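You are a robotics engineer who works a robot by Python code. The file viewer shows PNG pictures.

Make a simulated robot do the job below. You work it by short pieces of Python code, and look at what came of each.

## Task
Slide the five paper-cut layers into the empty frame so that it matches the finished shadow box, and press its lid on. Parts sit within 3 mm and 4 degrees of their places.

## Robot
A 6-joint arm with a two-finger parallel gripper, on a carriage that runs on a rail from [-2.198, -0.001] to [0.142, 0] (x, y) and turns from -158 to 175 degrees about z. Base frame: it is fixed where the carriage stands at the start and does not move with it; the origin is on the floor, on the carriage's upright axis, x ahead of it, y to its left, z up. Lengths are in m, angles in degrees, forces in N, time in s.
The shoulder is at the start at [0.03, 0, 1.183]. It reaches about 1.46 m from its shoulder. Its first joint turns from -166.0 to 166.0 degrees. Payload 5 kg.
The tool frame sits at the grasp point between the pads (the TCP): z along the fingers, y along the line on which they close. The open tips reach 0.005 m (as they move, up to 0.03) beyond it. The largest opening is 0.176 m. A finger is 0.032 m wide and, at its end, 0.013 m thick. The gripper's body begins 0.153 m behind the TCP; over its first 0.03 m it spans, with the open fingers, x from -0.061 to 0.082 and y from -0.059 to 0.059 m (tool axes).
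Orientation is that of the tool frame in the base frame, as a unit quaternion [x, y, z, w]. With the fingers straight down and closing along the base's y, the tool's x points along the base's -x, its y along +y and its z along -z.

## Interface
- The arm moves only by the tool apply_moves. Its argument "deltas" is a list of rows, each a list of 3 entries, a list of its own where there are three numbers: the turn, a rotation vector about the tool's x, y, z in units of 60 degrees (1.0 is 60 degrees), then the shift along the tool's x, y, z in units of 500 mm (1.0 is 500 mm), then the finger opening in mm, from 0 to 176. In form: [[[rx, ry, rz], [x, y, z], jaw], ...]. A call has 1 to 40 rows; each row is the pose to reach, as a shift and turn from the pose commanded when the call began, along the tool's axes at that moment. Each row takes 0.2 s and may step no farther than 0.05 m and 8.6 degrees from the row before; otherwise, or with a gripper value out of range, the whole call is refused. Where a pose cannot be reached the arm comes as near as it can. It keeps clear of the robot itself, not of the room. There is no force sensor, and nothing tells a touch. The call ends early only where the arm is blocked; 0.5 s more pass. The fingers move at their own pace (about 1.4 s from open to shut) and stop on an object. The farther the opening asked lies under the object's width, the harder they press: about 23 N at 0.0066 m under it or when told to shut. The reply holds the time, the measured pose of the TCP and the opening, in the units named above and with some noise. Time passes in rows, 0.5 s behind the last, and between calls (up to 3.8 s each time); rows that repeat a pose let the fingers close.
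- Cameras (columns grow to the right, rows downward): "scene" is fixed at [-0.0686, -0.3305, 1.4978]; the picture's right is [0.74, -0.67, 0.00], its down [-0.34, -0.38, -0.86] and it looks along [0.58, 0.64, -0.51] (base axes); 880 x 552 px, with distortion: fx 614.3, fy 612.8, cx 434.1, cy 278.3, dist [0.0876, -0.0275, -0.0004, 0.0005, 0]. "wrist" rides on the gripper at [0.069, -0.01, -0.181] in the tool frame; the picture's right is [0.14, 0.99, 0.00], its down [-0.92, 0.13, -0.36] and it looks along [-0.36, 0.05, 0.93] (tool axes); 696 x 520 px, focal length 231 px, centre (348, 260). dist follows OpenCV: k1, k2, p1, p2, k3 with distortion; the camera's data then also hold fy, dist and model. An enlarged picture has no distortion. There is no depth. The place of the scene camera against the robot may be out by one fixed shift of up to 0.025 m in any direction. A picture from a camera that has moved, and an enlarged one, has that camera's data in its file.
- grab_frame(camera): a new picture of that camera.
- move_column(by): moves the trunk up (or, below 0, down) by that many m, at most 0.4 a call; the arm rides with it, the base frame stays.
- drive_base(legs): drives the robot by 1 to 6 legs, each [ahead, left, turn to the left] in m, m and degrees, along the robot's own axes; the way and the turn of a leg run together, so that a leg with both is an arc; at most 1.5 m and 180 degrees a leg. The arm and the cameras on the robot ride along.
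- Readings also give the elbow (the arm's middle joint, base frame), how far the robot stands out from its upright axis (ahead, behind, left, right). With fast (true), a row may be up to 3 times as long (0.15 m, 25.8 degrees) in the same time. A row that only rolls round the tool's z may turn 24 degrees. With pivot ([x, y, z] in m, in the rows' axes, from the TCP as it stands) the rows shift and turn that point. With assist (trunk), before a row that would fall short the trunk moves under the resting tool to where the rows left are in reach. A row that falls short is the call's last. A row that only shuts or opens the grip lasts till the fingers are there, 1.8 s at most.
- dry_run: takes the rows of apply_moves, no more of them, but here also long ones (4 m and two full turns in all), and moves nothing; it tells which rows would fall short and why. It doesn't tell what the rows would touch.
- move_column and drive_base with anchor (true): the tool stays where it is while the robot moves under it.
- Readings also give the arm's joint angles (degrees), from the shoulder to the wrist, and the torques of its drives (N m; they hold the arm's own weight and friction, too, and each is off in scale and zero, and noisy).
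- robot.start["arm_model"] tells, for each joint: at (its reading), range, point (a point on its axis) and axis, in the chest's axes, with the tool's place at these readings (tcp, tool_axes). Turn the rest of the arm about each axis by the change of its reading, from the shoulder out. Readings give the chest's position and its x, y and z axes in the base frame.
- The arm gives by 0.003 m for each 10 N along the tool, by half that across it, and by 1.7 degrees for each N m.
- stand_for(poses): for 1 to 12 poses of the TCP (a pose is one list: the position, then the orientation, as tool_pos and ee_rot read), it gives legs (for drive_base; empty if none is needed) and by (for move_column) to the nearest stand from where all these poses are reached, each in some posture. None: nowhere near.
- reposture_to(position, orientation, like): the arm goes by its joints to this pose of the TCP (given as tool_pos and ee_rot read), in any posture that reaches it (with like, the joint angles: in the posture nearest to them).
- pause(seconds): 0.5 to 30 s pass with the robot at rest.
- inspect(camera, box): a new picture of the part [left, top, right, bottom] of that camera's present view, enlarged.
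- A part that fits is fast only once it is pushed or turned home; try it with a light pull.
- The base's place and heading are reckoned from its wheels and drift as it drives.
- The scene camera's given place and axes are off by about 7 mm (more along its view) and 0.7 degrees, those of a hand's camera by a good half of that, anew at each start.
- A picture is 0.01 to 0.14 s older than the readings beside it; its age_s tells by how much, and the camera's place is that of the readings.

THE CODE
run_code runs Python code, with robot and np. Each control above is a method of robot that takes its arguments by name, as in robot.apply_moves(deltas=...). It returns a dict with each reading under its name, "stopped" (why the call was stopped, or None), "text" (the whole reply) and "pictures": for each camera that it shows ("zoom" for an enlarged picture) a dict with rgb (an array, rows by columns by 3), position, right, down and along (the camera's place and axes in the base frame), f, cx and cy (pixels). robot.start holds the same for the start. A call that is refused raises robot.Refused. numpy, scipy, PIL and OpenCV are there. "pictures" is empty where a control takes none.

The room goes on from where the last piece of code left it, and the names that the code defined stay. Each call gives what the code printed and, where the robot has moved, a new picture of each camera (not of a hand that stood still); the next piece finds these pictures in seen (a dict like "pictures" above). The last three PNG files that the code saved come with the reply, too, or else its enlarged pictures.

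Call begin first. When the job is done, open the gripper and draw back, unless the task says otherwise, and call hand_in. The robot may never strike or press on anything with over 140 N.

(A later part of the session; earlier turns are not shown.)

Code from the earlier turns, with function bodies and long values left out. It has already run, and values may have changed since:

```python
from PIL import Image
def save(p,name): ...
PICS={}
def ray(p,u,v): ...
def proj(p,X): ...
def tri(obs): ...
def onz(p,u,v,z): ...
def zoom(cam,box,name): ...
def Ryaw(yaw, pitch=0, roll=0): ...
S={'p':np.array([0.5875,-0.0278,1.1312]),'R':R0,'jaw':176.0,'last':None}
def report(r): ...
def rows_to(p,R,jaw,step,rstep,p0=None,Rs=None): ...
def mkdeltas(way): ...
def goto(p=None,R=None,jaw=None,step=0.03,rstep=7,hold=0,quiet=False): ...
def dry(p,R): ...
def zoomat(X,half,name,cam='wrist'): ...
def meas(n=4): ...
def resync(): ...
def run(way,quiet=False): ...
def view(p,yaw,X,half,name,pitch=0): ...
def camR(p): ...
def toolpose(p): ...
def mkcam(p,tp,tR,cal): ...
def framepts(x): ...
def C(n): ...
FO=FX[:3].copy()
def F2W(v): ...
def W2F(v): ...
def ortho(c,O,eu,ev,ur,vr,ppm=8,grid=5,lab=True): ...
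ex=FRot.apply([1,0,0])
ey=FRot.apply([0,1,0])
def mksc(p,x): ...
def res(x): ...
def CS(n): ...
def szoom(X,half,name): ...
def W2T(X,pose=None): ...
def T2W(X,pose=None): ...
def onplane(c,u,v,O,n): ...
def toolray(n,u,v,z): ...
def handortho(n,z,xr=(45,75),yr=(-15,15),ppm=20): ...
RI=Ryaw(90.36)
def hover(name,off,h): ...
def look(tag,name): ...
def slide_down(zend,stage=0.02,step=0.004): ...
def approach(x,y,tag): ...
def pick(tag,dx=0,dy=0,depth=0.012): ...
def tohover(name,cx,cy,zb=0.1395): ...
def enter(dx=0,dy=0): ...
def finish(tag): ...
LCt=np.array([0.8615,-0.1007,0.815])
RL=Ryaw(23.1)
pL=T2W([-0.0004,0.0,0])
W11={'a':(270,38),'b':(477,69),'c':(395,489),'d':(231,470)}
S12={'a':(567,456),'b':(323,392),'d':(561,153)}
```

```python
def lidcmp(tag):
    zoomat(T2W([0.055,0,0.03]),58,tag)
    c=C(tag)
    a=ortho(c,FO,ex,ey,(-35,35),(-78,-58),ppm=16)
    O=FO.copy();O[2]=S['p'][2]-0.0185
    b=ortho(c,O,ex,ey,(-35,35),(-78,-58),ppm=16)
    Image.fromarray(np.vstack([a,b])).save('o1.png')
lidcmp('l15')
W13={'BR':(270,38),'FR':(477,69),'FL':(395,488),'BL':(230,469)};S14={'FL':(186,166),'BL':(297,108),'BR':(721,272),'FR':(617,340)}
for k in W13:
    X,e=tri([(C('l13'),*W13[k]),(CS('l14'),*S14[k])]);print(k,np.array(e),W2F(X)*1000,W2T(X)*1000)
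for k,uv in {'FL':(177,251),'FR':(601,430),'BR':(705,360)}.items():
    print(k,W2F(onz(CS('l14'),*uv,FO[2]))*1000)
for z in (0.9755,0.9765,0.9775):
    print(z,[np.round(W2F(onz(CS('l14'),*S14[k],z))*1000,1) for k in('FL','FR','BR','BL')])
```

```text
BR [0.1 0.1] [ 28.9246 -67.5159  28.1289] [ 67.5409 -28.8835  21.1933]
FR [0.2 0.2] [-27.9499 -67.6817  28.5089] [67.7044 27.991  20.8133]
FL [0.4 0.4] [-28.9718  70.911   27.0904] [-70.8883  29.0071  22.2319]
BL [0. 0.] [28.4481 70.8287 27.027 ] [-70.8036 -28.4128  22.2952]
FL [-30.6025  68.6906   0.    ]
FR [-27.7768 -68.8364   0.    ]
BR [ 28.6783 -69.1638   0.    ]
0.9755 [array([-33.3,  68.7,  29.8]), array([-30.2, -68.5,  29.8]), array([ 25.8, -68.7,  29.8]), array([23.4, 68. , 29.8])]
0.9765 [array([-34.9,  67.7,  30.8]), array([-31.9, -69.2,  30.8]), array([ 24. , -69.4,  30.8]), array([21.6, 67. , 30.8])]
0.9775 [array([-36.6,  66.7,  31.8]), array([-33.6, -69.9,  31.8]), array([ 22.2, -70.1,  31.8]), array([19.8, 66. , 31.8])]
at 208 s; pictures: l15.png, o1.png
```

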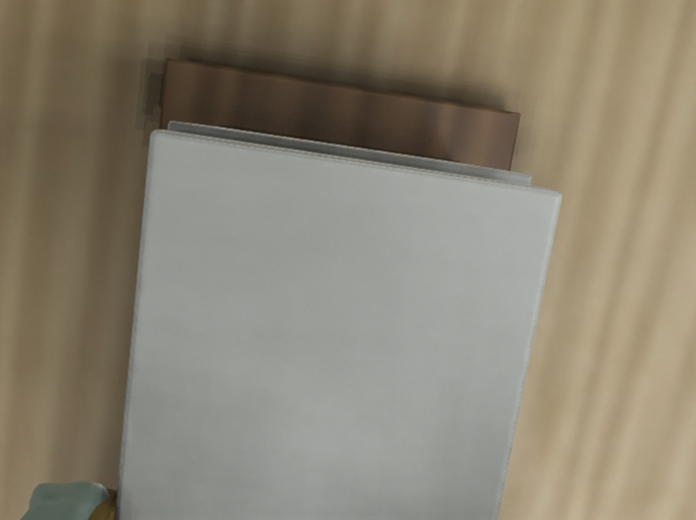

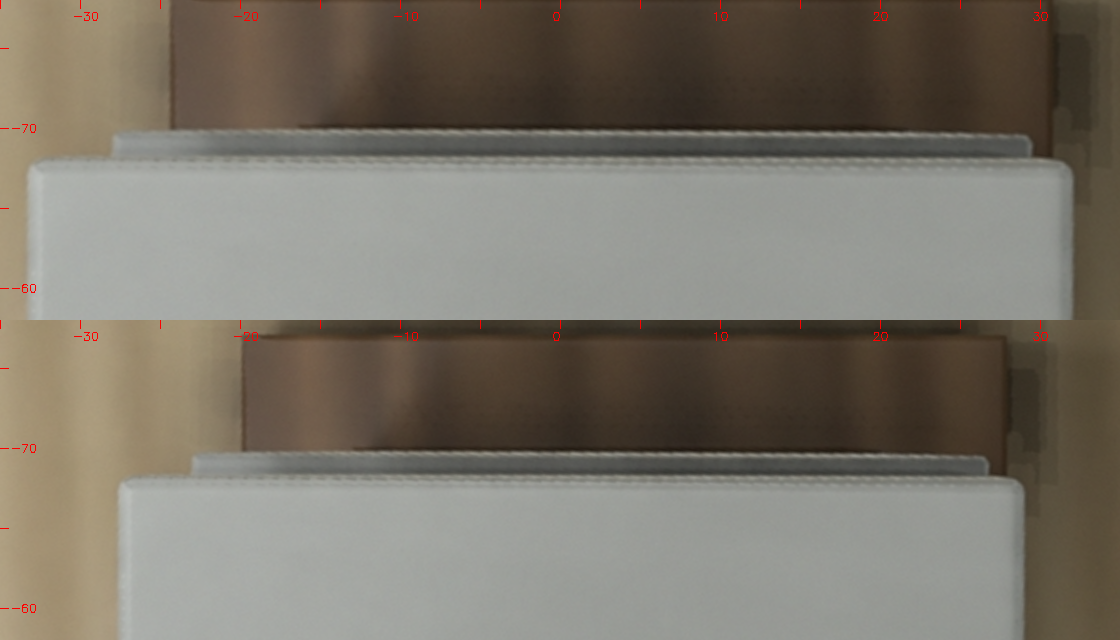

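```python
goto(S['p']+[0.0001,-0.0016,-0.005],step=0.003,quiet=True)
goto(S['p']+[0,0,-0.009],step=0.003,hold=2)
print(S['last']['joint torques'])
def lidcmp(tag):
    zoomat(T2W([0.055,0,0.03]),58,tag)
    c=C(tag)
    a=ortho(c,FO,ex,ey,(-35,35),(-78,-58),ppm=16)
    O=FO.copy();O[2]=S['p'][2]-0.0211
    b=ortho(c,O,ex,ey,(-35,35),(-78,-58),ppm=16)
    Image.fromarray(np.vstack([a,b])).save('o1.png')
lidcmp('l16')
szoom(F2W([0,0,0.01]),73,'l17')
```

```text
pos [0.8432 0.1185 0.9806] err mm [ 2.1 -0.2 -0.4] rot err [ 0.16 -0.16 -0.04] w 0.0578 stop None q [-8.3, 42.3, 0.0, 95.5, 0.1, 41.9, -82.1]
[0.75, -68.92, -0.37, -18.74, -0.05, -0.32, 0.31]
at 210 s; pictures: scene, wrist, l16.png, o1.png, l17.png
```

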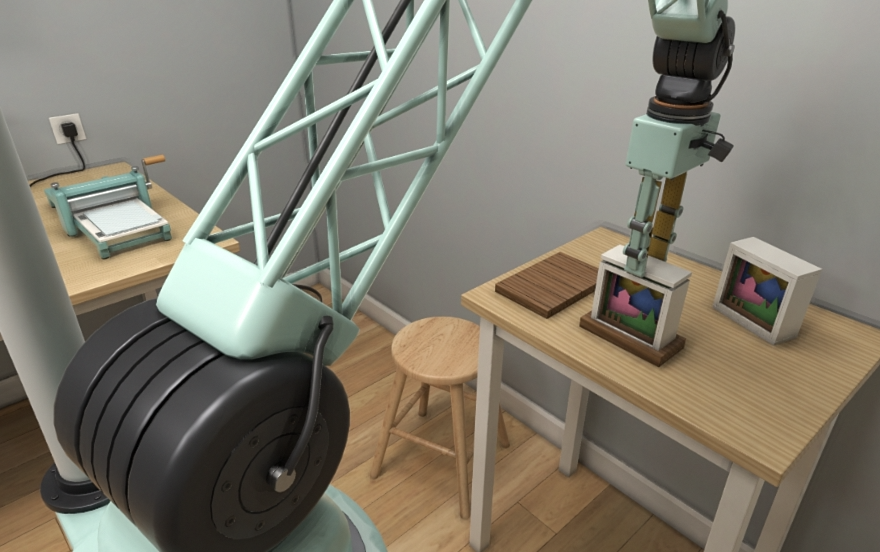

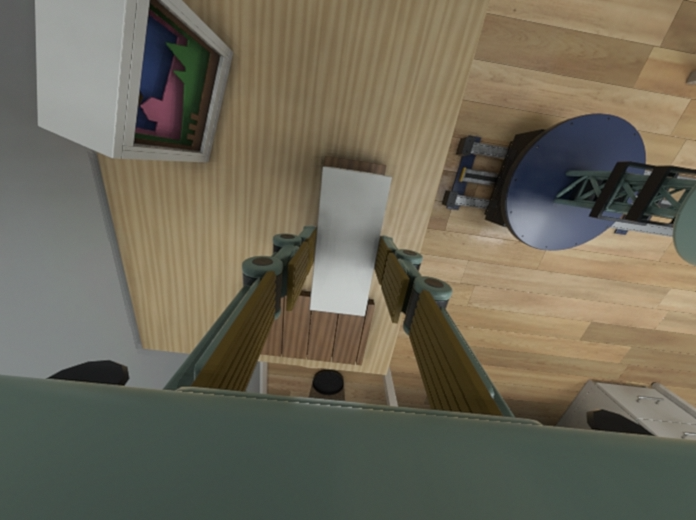

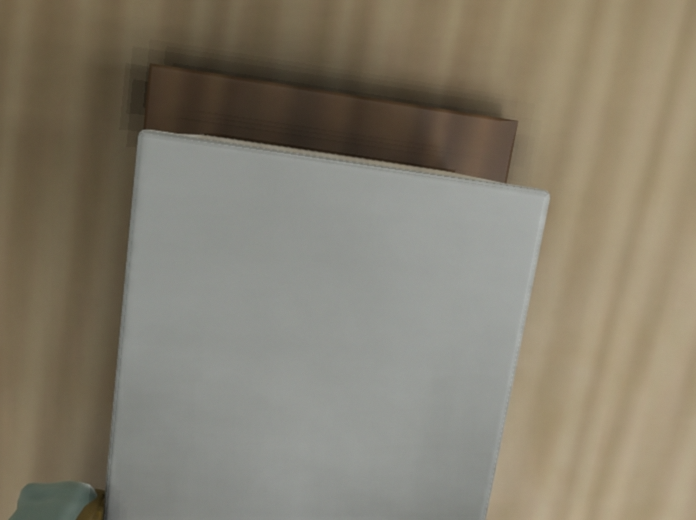

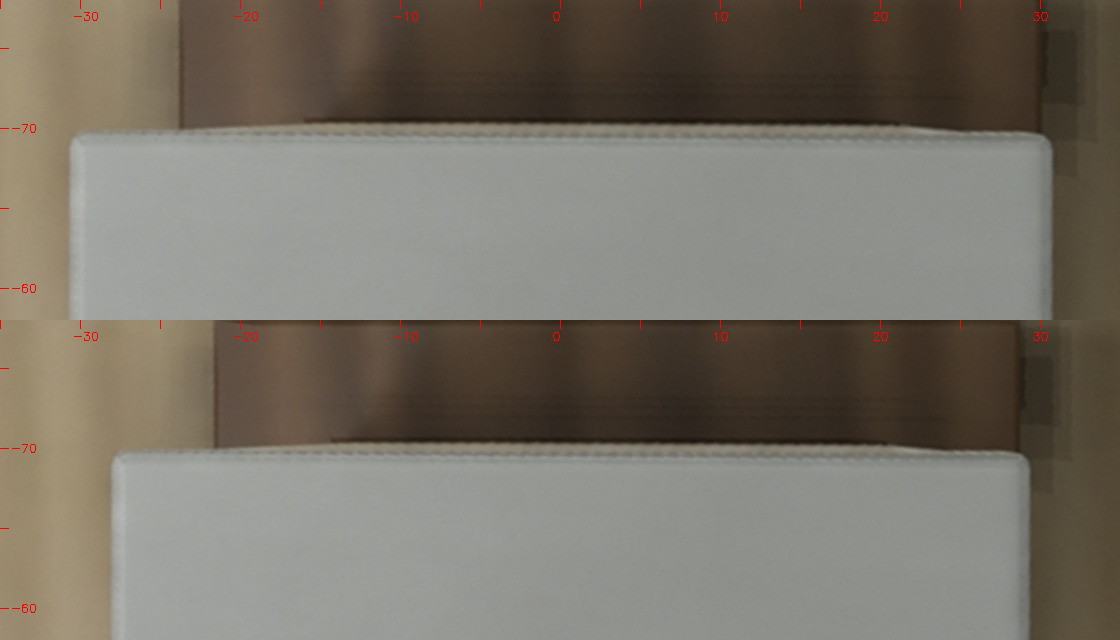

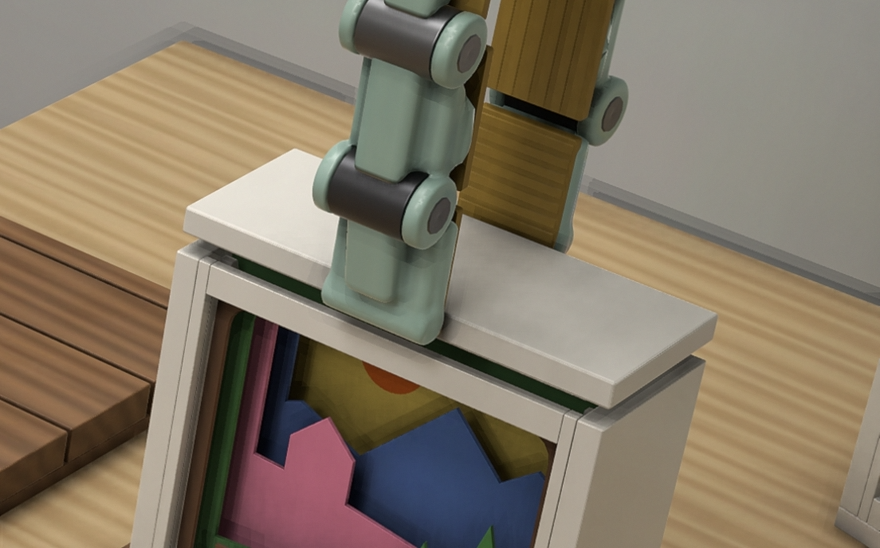

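```python
goto(S['p']+[-0.0003,0.0001,-0.001],quiet=True)
for i in range(6):
    r=goto(S['p']+[0,0,-0.001],hold=1,quiet=True)
    print(round(S['p'][2],4),np.round((np.array(r['tool_pos'])-S['p'])*1000,1),r['joint torques'],r['gripper_width'])
    if r['joint torques'][1]>-60: break
szoom(F2W([0,0,0.01]),73,'l18')
lidcmp('l19')
```

```text
0.979 [ 0.7 -1.6 -0.5] [-0.05, -69.16, -0.44, -18.95, -0.07, -0.38, 0.26] 0.0578
0.978 [ 0.6 -1.6  0.8] [0.3, -68.67, -0.5, -18.68, -0.09, -0.39, 0.33] 0.0578
0.977 [ 1.4 -0.6  0.1] [0.31, -68.89, -0.74, -18.52, -0.07, -0.32, 0.29] 0.0578
0.976 [2.5 0.4 1. ] [0.25, -69.48, -0.59, -19.64, -0.17, -0.47, 0.35] 0.0578
0.975 [2.5 0.4 2.1] [0.74, -68.64, -0.44, -18.59, 0.05, -0.57, 0.24] 0.0578
0.974 [ 1.5 -0.8  0.8] [-0.29, -67.76, -0.7, -18.45, -0.12, -0.42, 0.34] 0.0578
at 214 s; pictures: scene, wrist, l18.png, l19.png, o1.png
```

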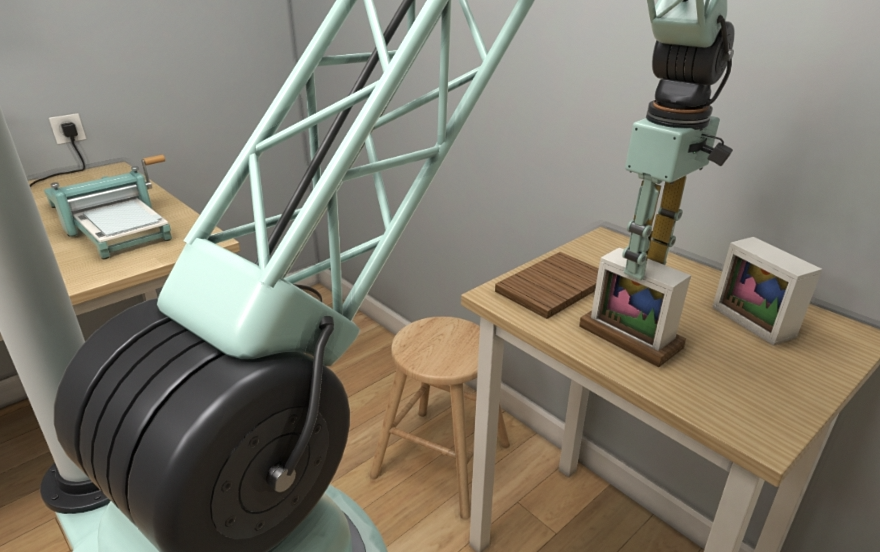

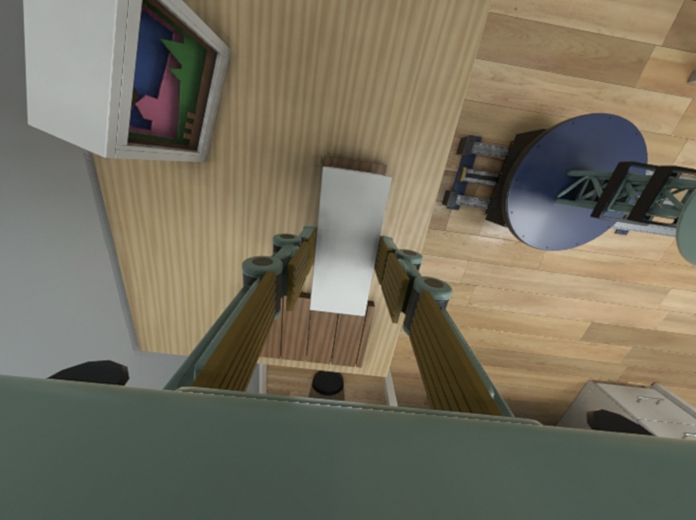

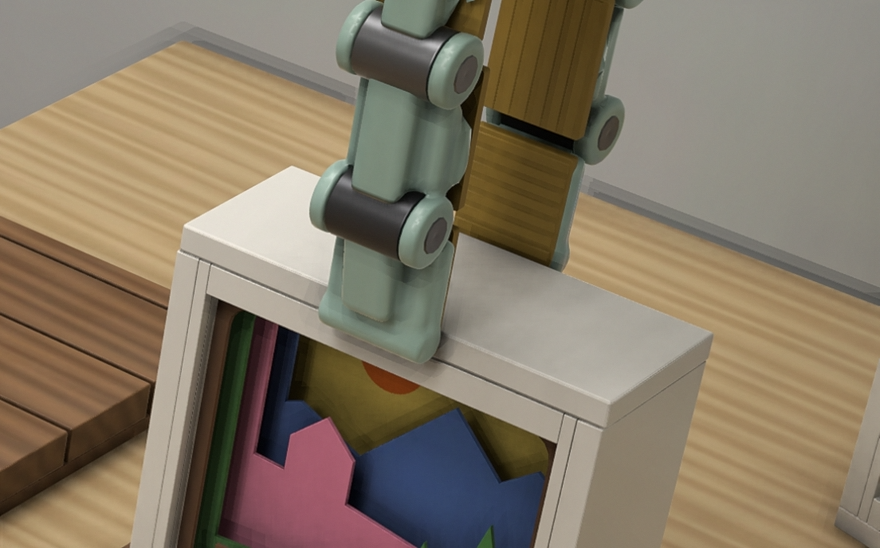

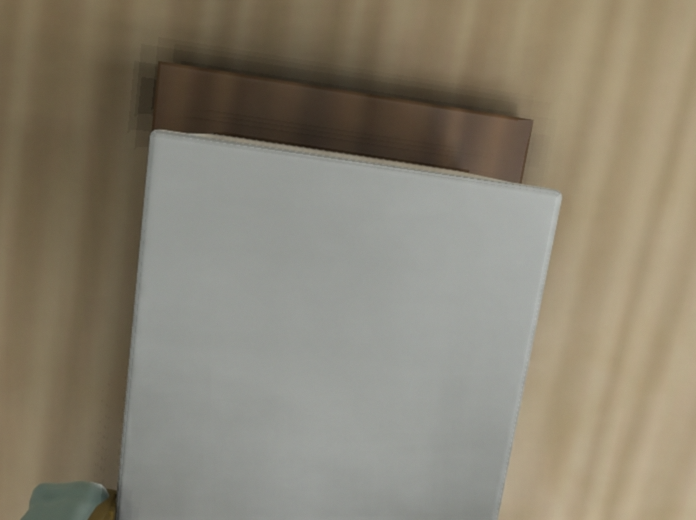

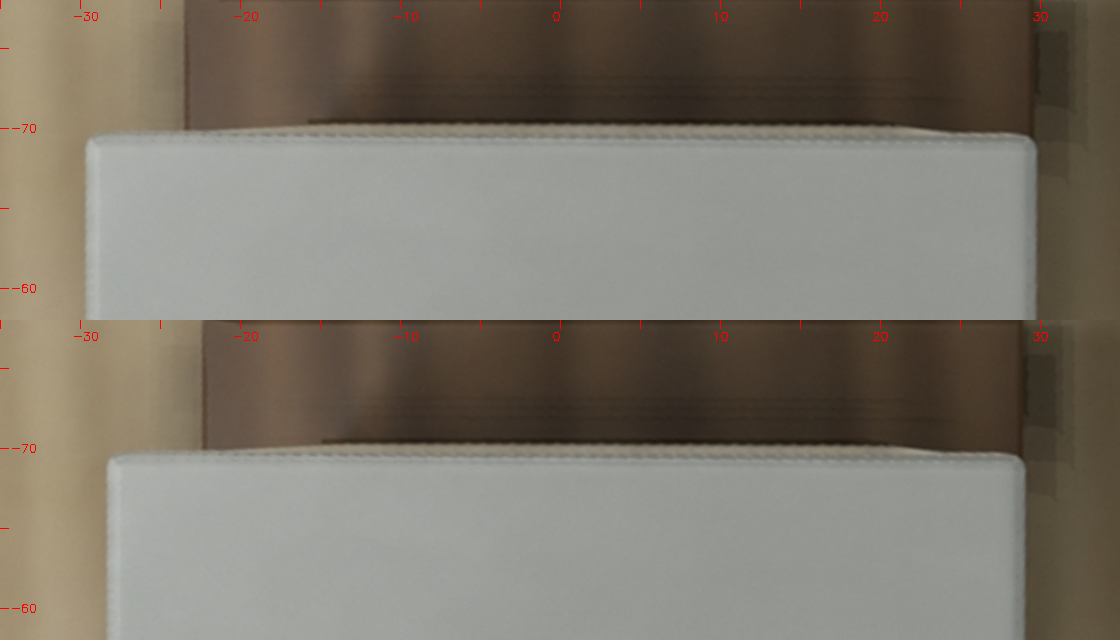

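```python
for i in range(3):
    r=goto(S['p']+[0,0,-0.001],hold=1,quiet=True)
    print(round(S['p'][2],4),np.round((np.array(r['tool_pos'])-S['p'])*1000,1),r['joint torques'],r['gripper_width'])
szoom(F2W([0,0,0.01]),73,'l20')
goto(S['p']+[0,0,0.002],hold=1,quiet=True)
goto(jaw=72,hold=2,quiet=True)
goto([S['p'][0],S['p'][1],1.0],step=0.007,quiet=True)
goto(F2W([0,0,0.054]),jaw=0,hold=5,quiet=True)
szoom(F2W([0,0,0.01]),73,'l21')
r=goto(F2W([0,0,0.036]),step=0.005,hold=1);print(r['joint torques'])
```

```text
0.973 [ 1.5 -0.8  1.8] [-0.16, -66.28, -0.06, -17.17, -0.03, -0.6, 0.34] 0.0578
0.972 [ 1.5 -0.8  2.8] [-0.01, -64.13, -0.39, -16.96, -0.13, -0.65, 0.33] 0.0578
0.971 [ 1.5 -0.8  3.7] [-0.01, -62.66, -0.48, -15.6, -0.04, -0.74, 0.28] 0.0578
pos [0.8421 0.1199 0.9806] err mm [ 1.1 -0.4 -1.1] rot err [-0.   -0.   -0.04] w 0.0 stop None q [-8.4, 42.4, 0.0, 95.3, 0.2, 42.4, -82.1]
[-0.31, -69.5, -0.66, -18.37, -0.17, -0.27, 0.29]
at 221 s; pictures: scene, wrist, l20.png, l21.png
```

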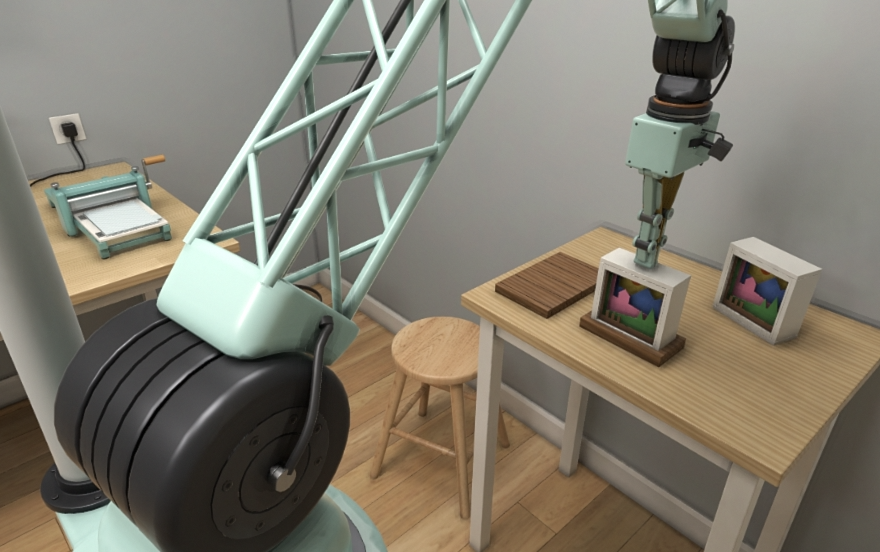

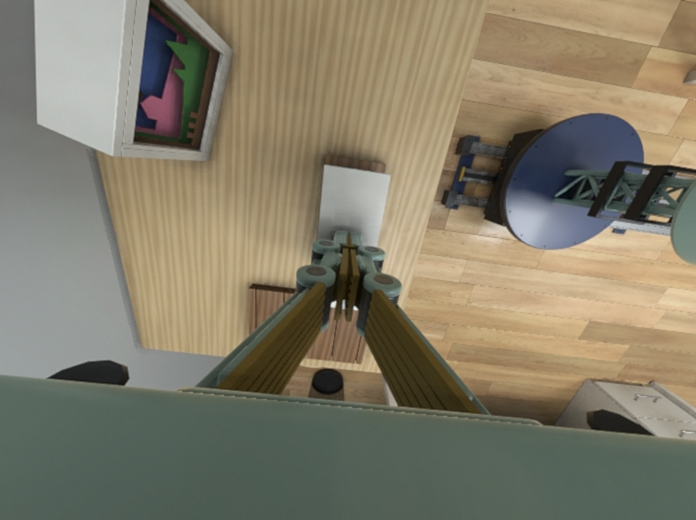

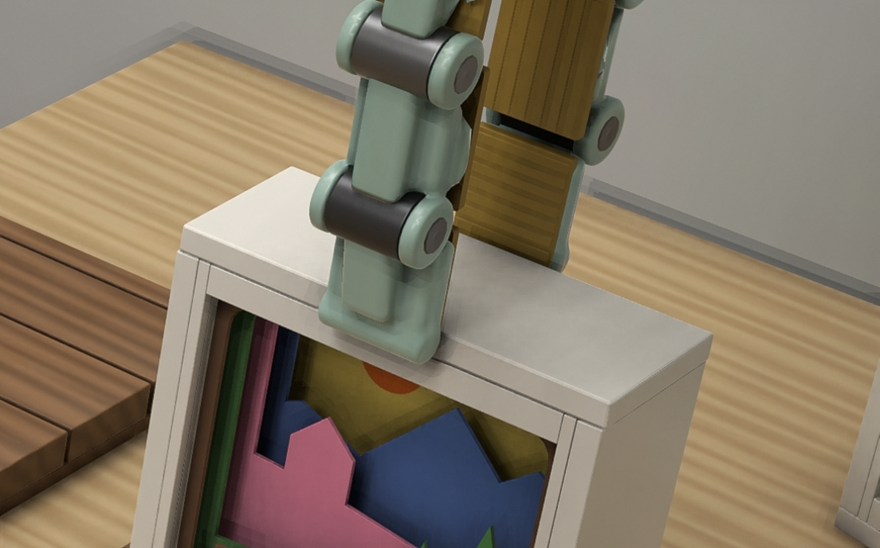

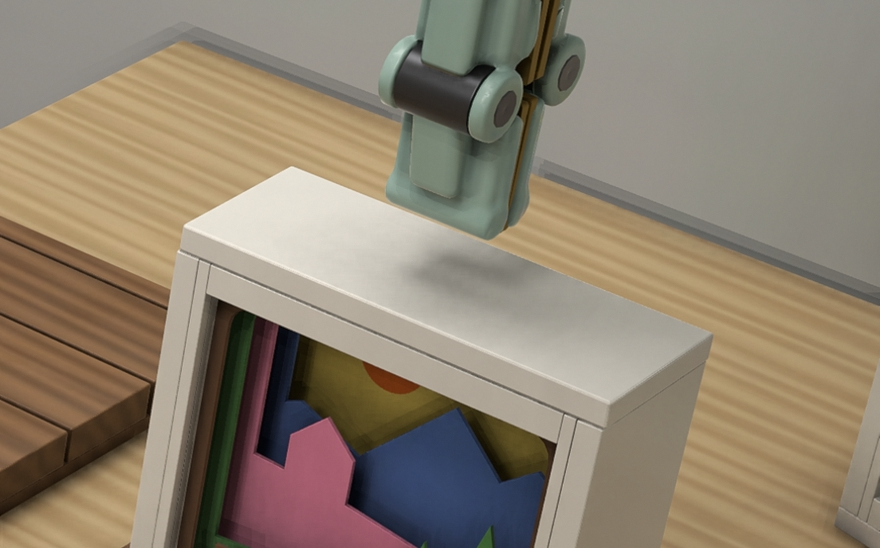

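```python
def press(F=30,zmin=0.964):
    t0=S['last']['joint torques'][1]
    while S['p'][2]>zmin:
        r=goto(S['p']+[0,0,-0.0015],hold=1,quiet=True)
        f=(r['joint torques'][1]-t0)/0.82
        print(round(S['p'][2],4),r['tool_pos'],'F~',round(f,1),r['gripper_width'])
        if f>F: break
    robot.pause(seconds=1.0)
press(30)
szoom(F2W([0,0,0.01]),73,'l22')
goto(F2W([0,0,0.040]),step=0.003)
szoom(F2W([0,0,0.01]),73,'l23')
```

```text
0.9802 [0.8427, 0.1204, 0.9807] F~ 0.6 0.0
0.9787 [0.841, 0.1207, 0.9789] F~ 1.3 0.0
0.9772 [0.841, 0.1207, 0.9786] F~ 4.5 0.0
0.9757 [0.841, 0.1207, 0.9785] F~ 8.0 0.0
0.9742 [0.8409, 0.1207, 0.9785] F~ 10.7 0.0
0.9727 [0.841, 0.1207, 0.9785] F~ 16.4 0.0
0.9712 [0.8411, 0.1207, 0.9785] F~ 17.8 0.0
0.9697 [0.8411, 0.1207, 0.9784] F~ 21.7 0.0
0.9682 [0.8411, 0.1207, 0.9784] F~ 24.6 0.0
0.9667 [0.8411, 0.1207, 0.9784] F~ 30.5 0.0
pos [0.8425 0.1197 0.9874] err mm [ 1.5 -0.6  1.7] rot err [ 0.16 -0.16 -0.04] w 0.0 stop None q [-8.3, 42.0, 0.0, 95.3, 0.2, 42.6, -82.1]
at 228 s; pictures: scene, wrist, l22.png, l23.png
```

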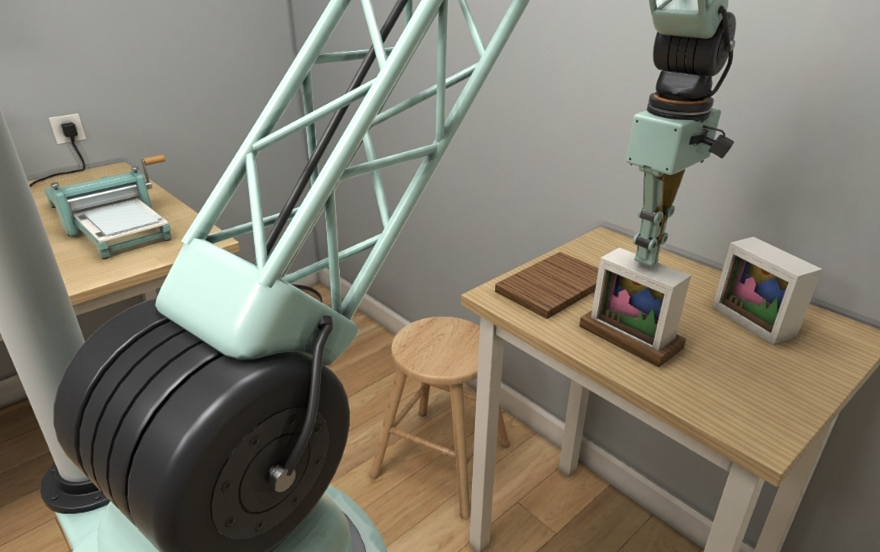

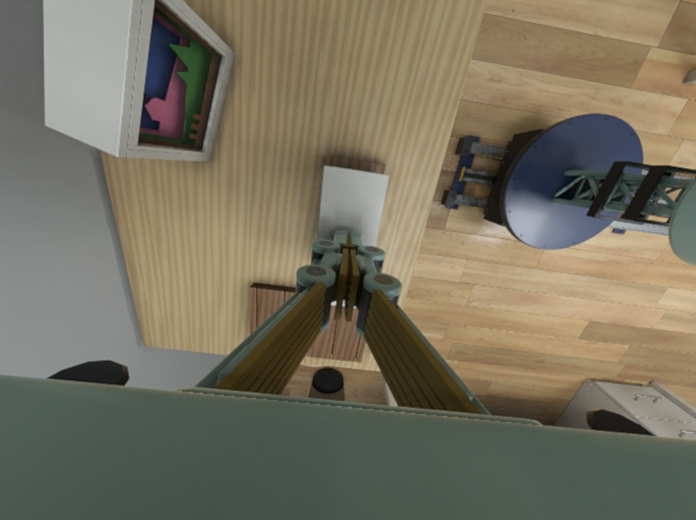

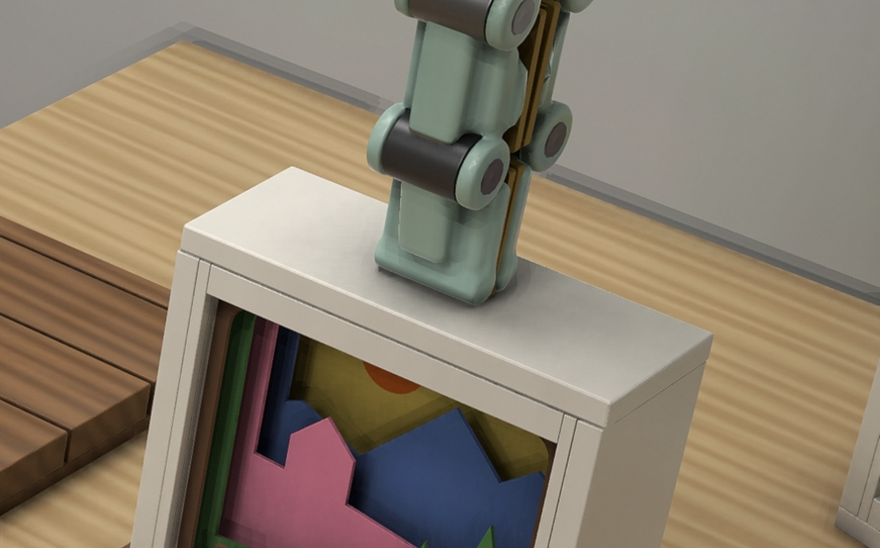

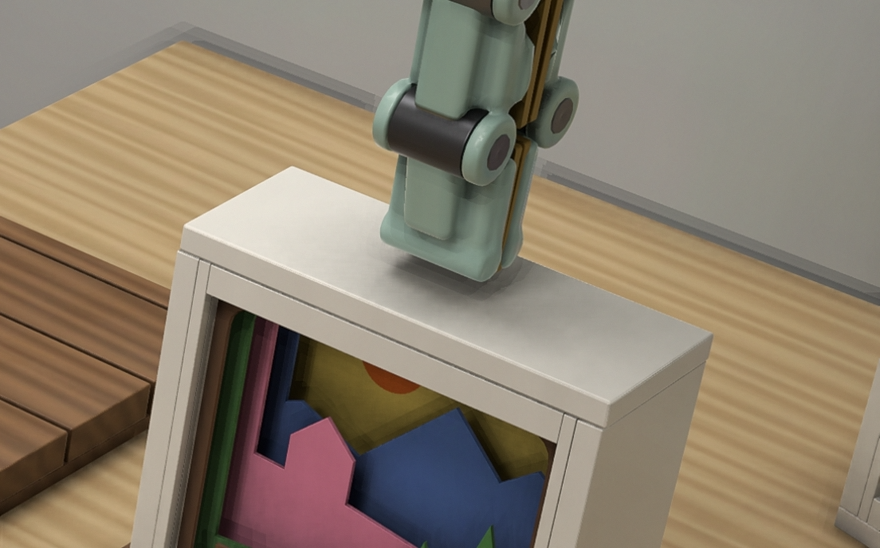

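```python
goto(F2W([0,0,0.055]),jaw=0,quiet=True)
goto(jaw=68,hold=4,quiet=True)
goto(F2W([-0.0003,0,0.0283]),step=0.005,hold=2)
r=goto(jaw=53,hold=3);print(r['joint torques'])
szoom(F2W([0,0,0.0]),73,'t0')
r=goto(S['p']+[0,0,0.0008],hold=2);print(r['joint torques'])
r=goto(S['p']+[0,0,0.0008],hold=2);print(r['joint torques'])
szoom(F2W([0,0,0.0]),73,'t1')
d=np.abs(PICS['t0']['rgb'].astype(int)-PICS['t1']['rgb'].astype(int)).sum(2)
Image.fromarray(np.clip(d*2,0,255).astype(np.uint8)).save('o1.png')
```

```text
pos [0.8407 0.1202 0.973 ] err mm [ 0.  -0.1 -1. ] rot err [-0.  -0.  -0.2] w 0.0676 stop None q [-8.4, 42.8, 0.0, 95.5, 0.2, 41.7, -82.0]
pos [0.8405 0.1199 0.9731] err mm [-0.2 -0.4 -0.9] rot err [ 0.16 -0.16 -0.2 ] w 0.0581 stop None q [-8.3, 42.7, 0.0, 95.7, 0.2, 41.5, -82.2]
[1.31, -68.14, -0.67, -17.32, -0.3, 0.08, 0.34]
pos [0.8406 0.1199 0.9732] err mm [-0.1 -0.4 -1.6] rot err [ 0.16  0.   -0.2 ] w 0.0581 stop None q [-8.3, 42.8, 0.0, 95.6, 0.3, 41.6, -82.1]
[0.0, -70.58, -0.62, -19.67, -0.23, -0.21, 0.41]
pos [0.841  0.1186 0.9762] err mm [ 0.3 -1.7  0.6] rot err [-0.  -0.  -0.2] w 0.0581 stop None q [-8.4, 42.7, 0.0, 95.5, 0.2, 41.8, -82.1]
[-0.08, -70.78, -0.56, -18.97, -0.18, -0.38, 0.34]
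at 236 s; pictures: scene, wrist, t0.png, t1.png, o1.png
```

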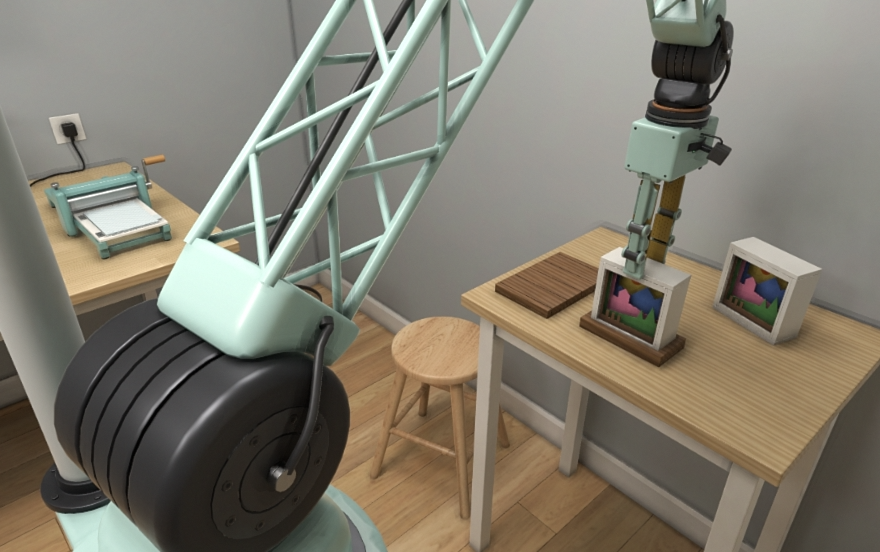

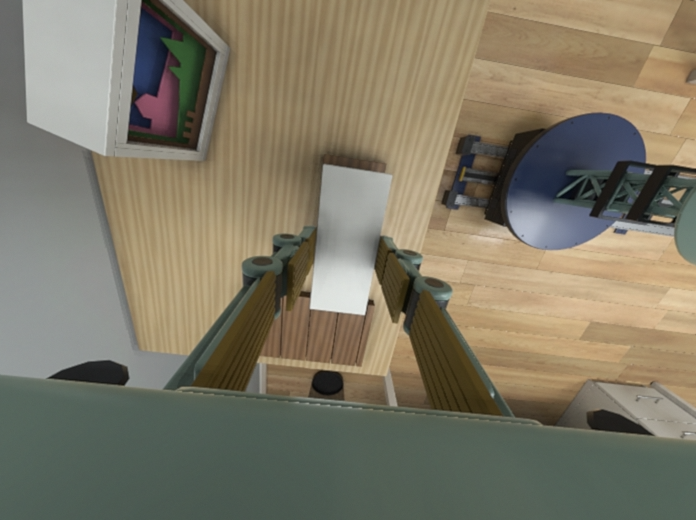

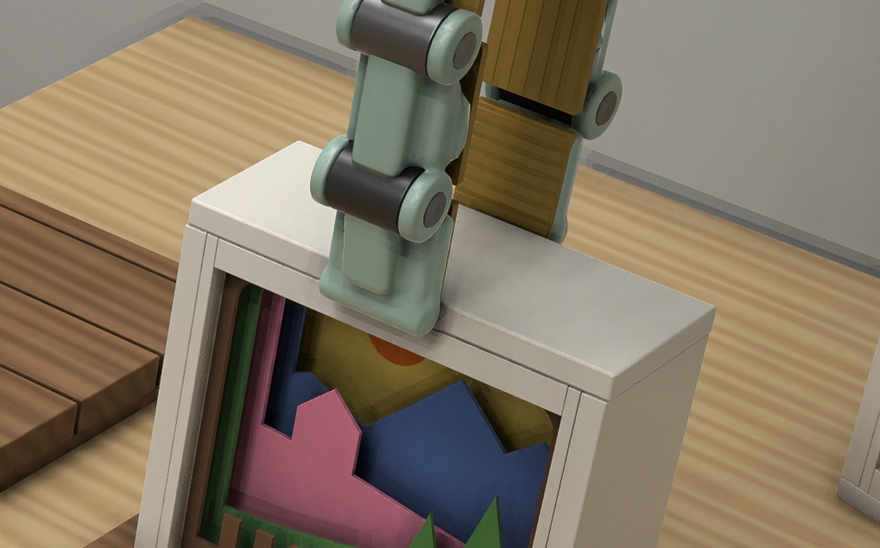

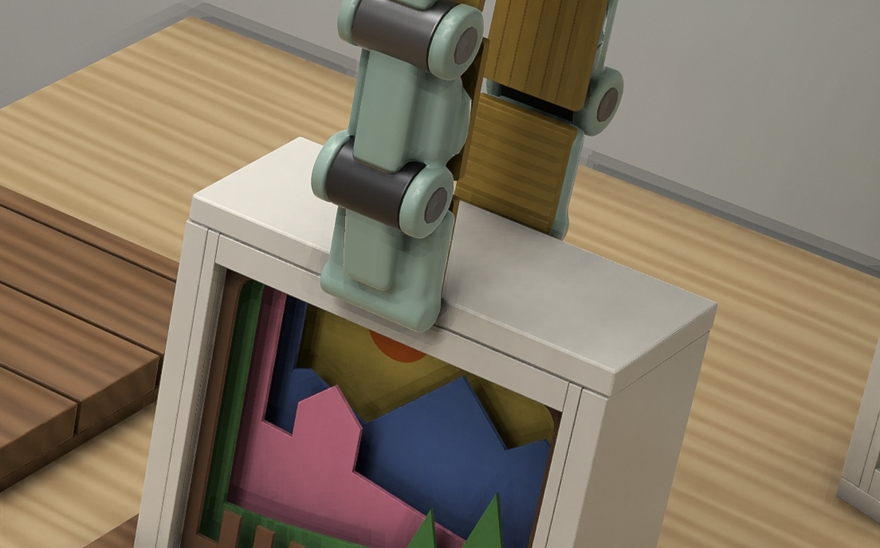

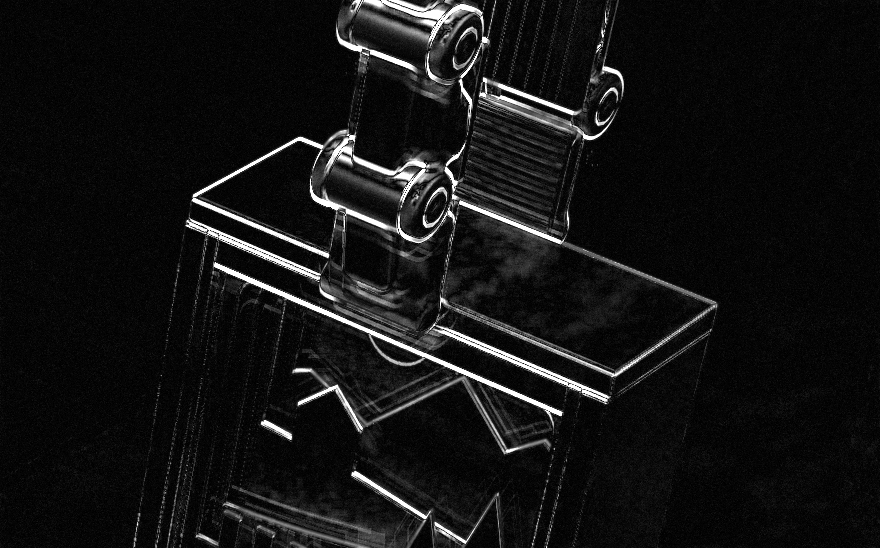

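```python
goto(S['p']+[0,0,-0.002],step=0.001,hold=2)
goto(jaw=80,hold=2,quiet=True)
goto([S['p'][0],S['p'][1],1.06],step=0.012,quiet=True)
goto([0.70,0.05,1.12],Ryaw(0),jaw=176,step=0.02,hold=3)
robot.pause(seconds=2)
szoom(F2W([0,0,-0.06]),100,'e1')
zoomat([0.91,0.03,0.88],125,'e2')
szoom(F2W([0,0,0.0]),73,'e3')
```

```text
pos [0.8421 0.1204 0.9737] err mm [1.4 0.1 0.1] rot err [ 0.08  0.08 -0.2 ] w 0.0581 stop None q [-8.4, 42.8, 0.0, 95.5, 0.2, 41.7, -82.0]
pos [0.6995 0.05   1.1195] err mm [-0.5  0.  -0.5] rot err [-0.   -0.46  0.  ] w 0.1754 stop None q [-4.2, 24.2, 0.0, 111.2, 0.0, 44.2, 4.2]
at 245 s; pictures: scene, wrist, e1.png, e2.png, e3.png
```

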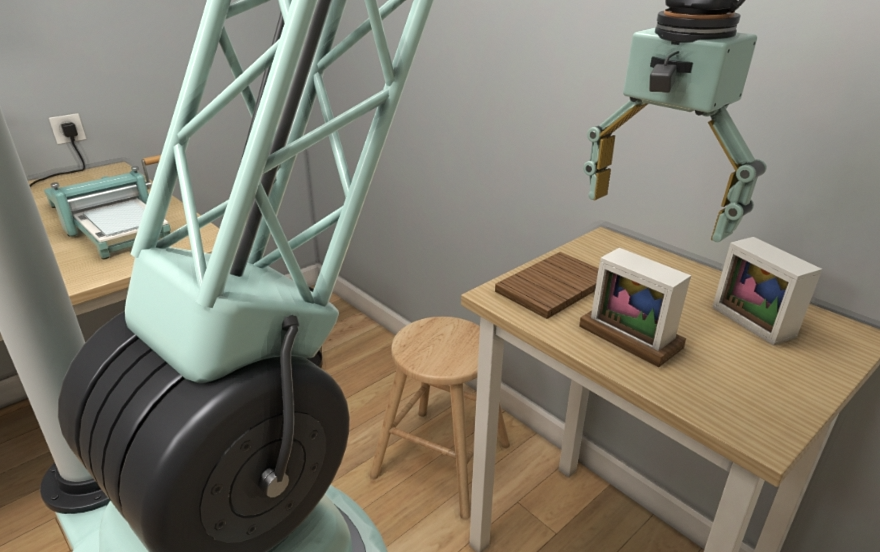

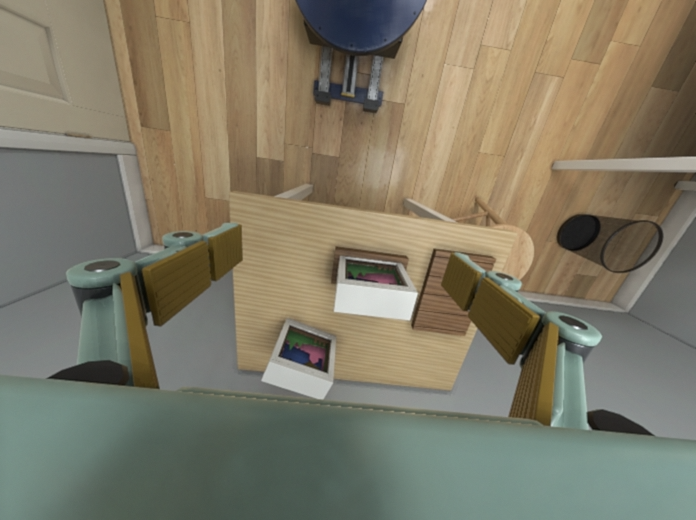

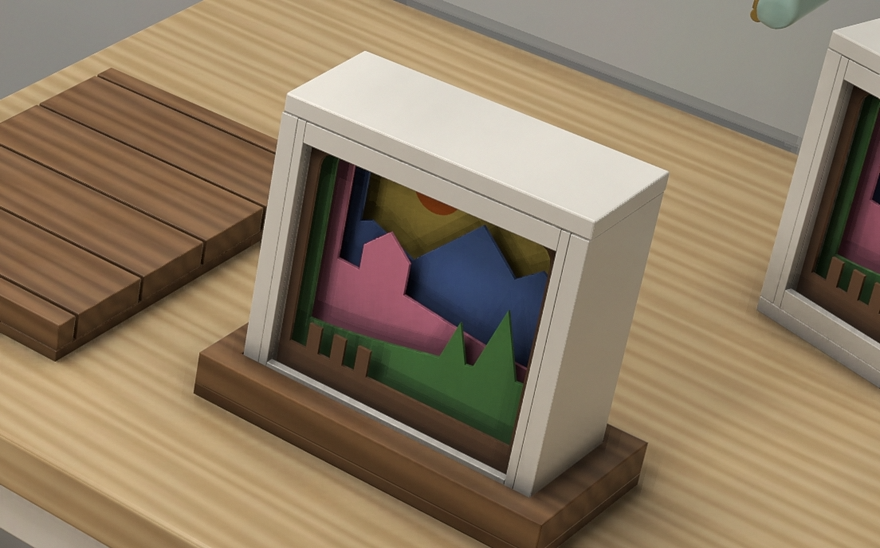

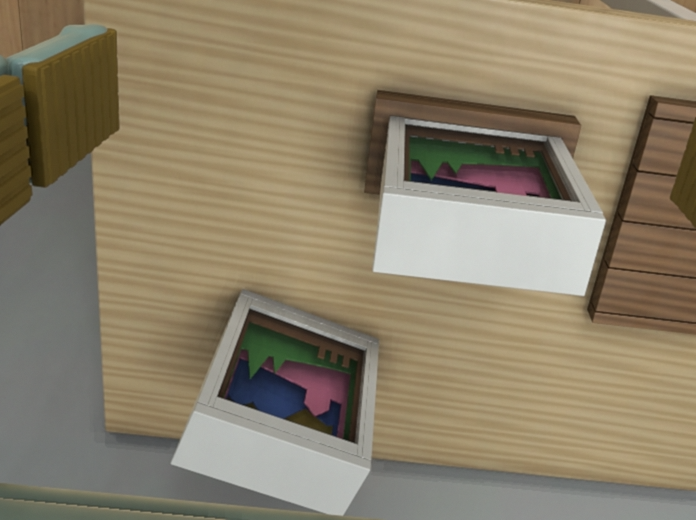

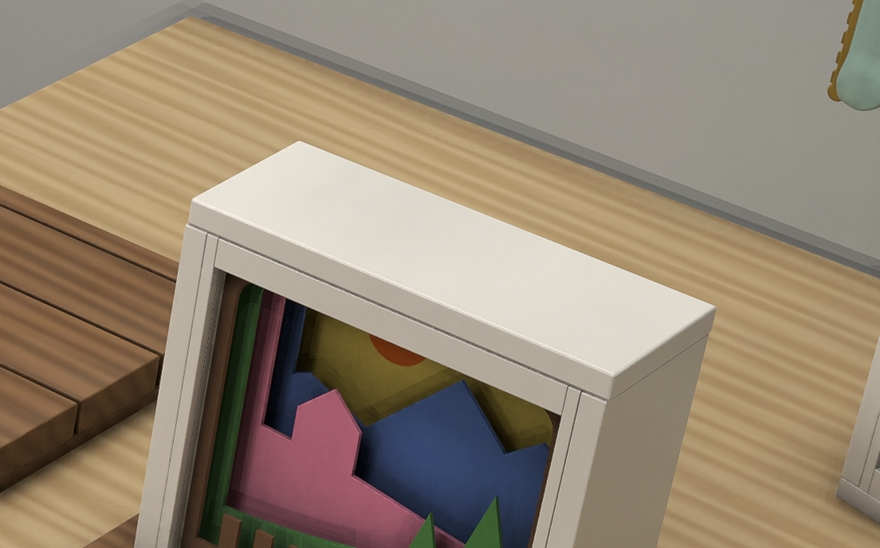

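Request:
hand_in()

```text
Handed in.
```

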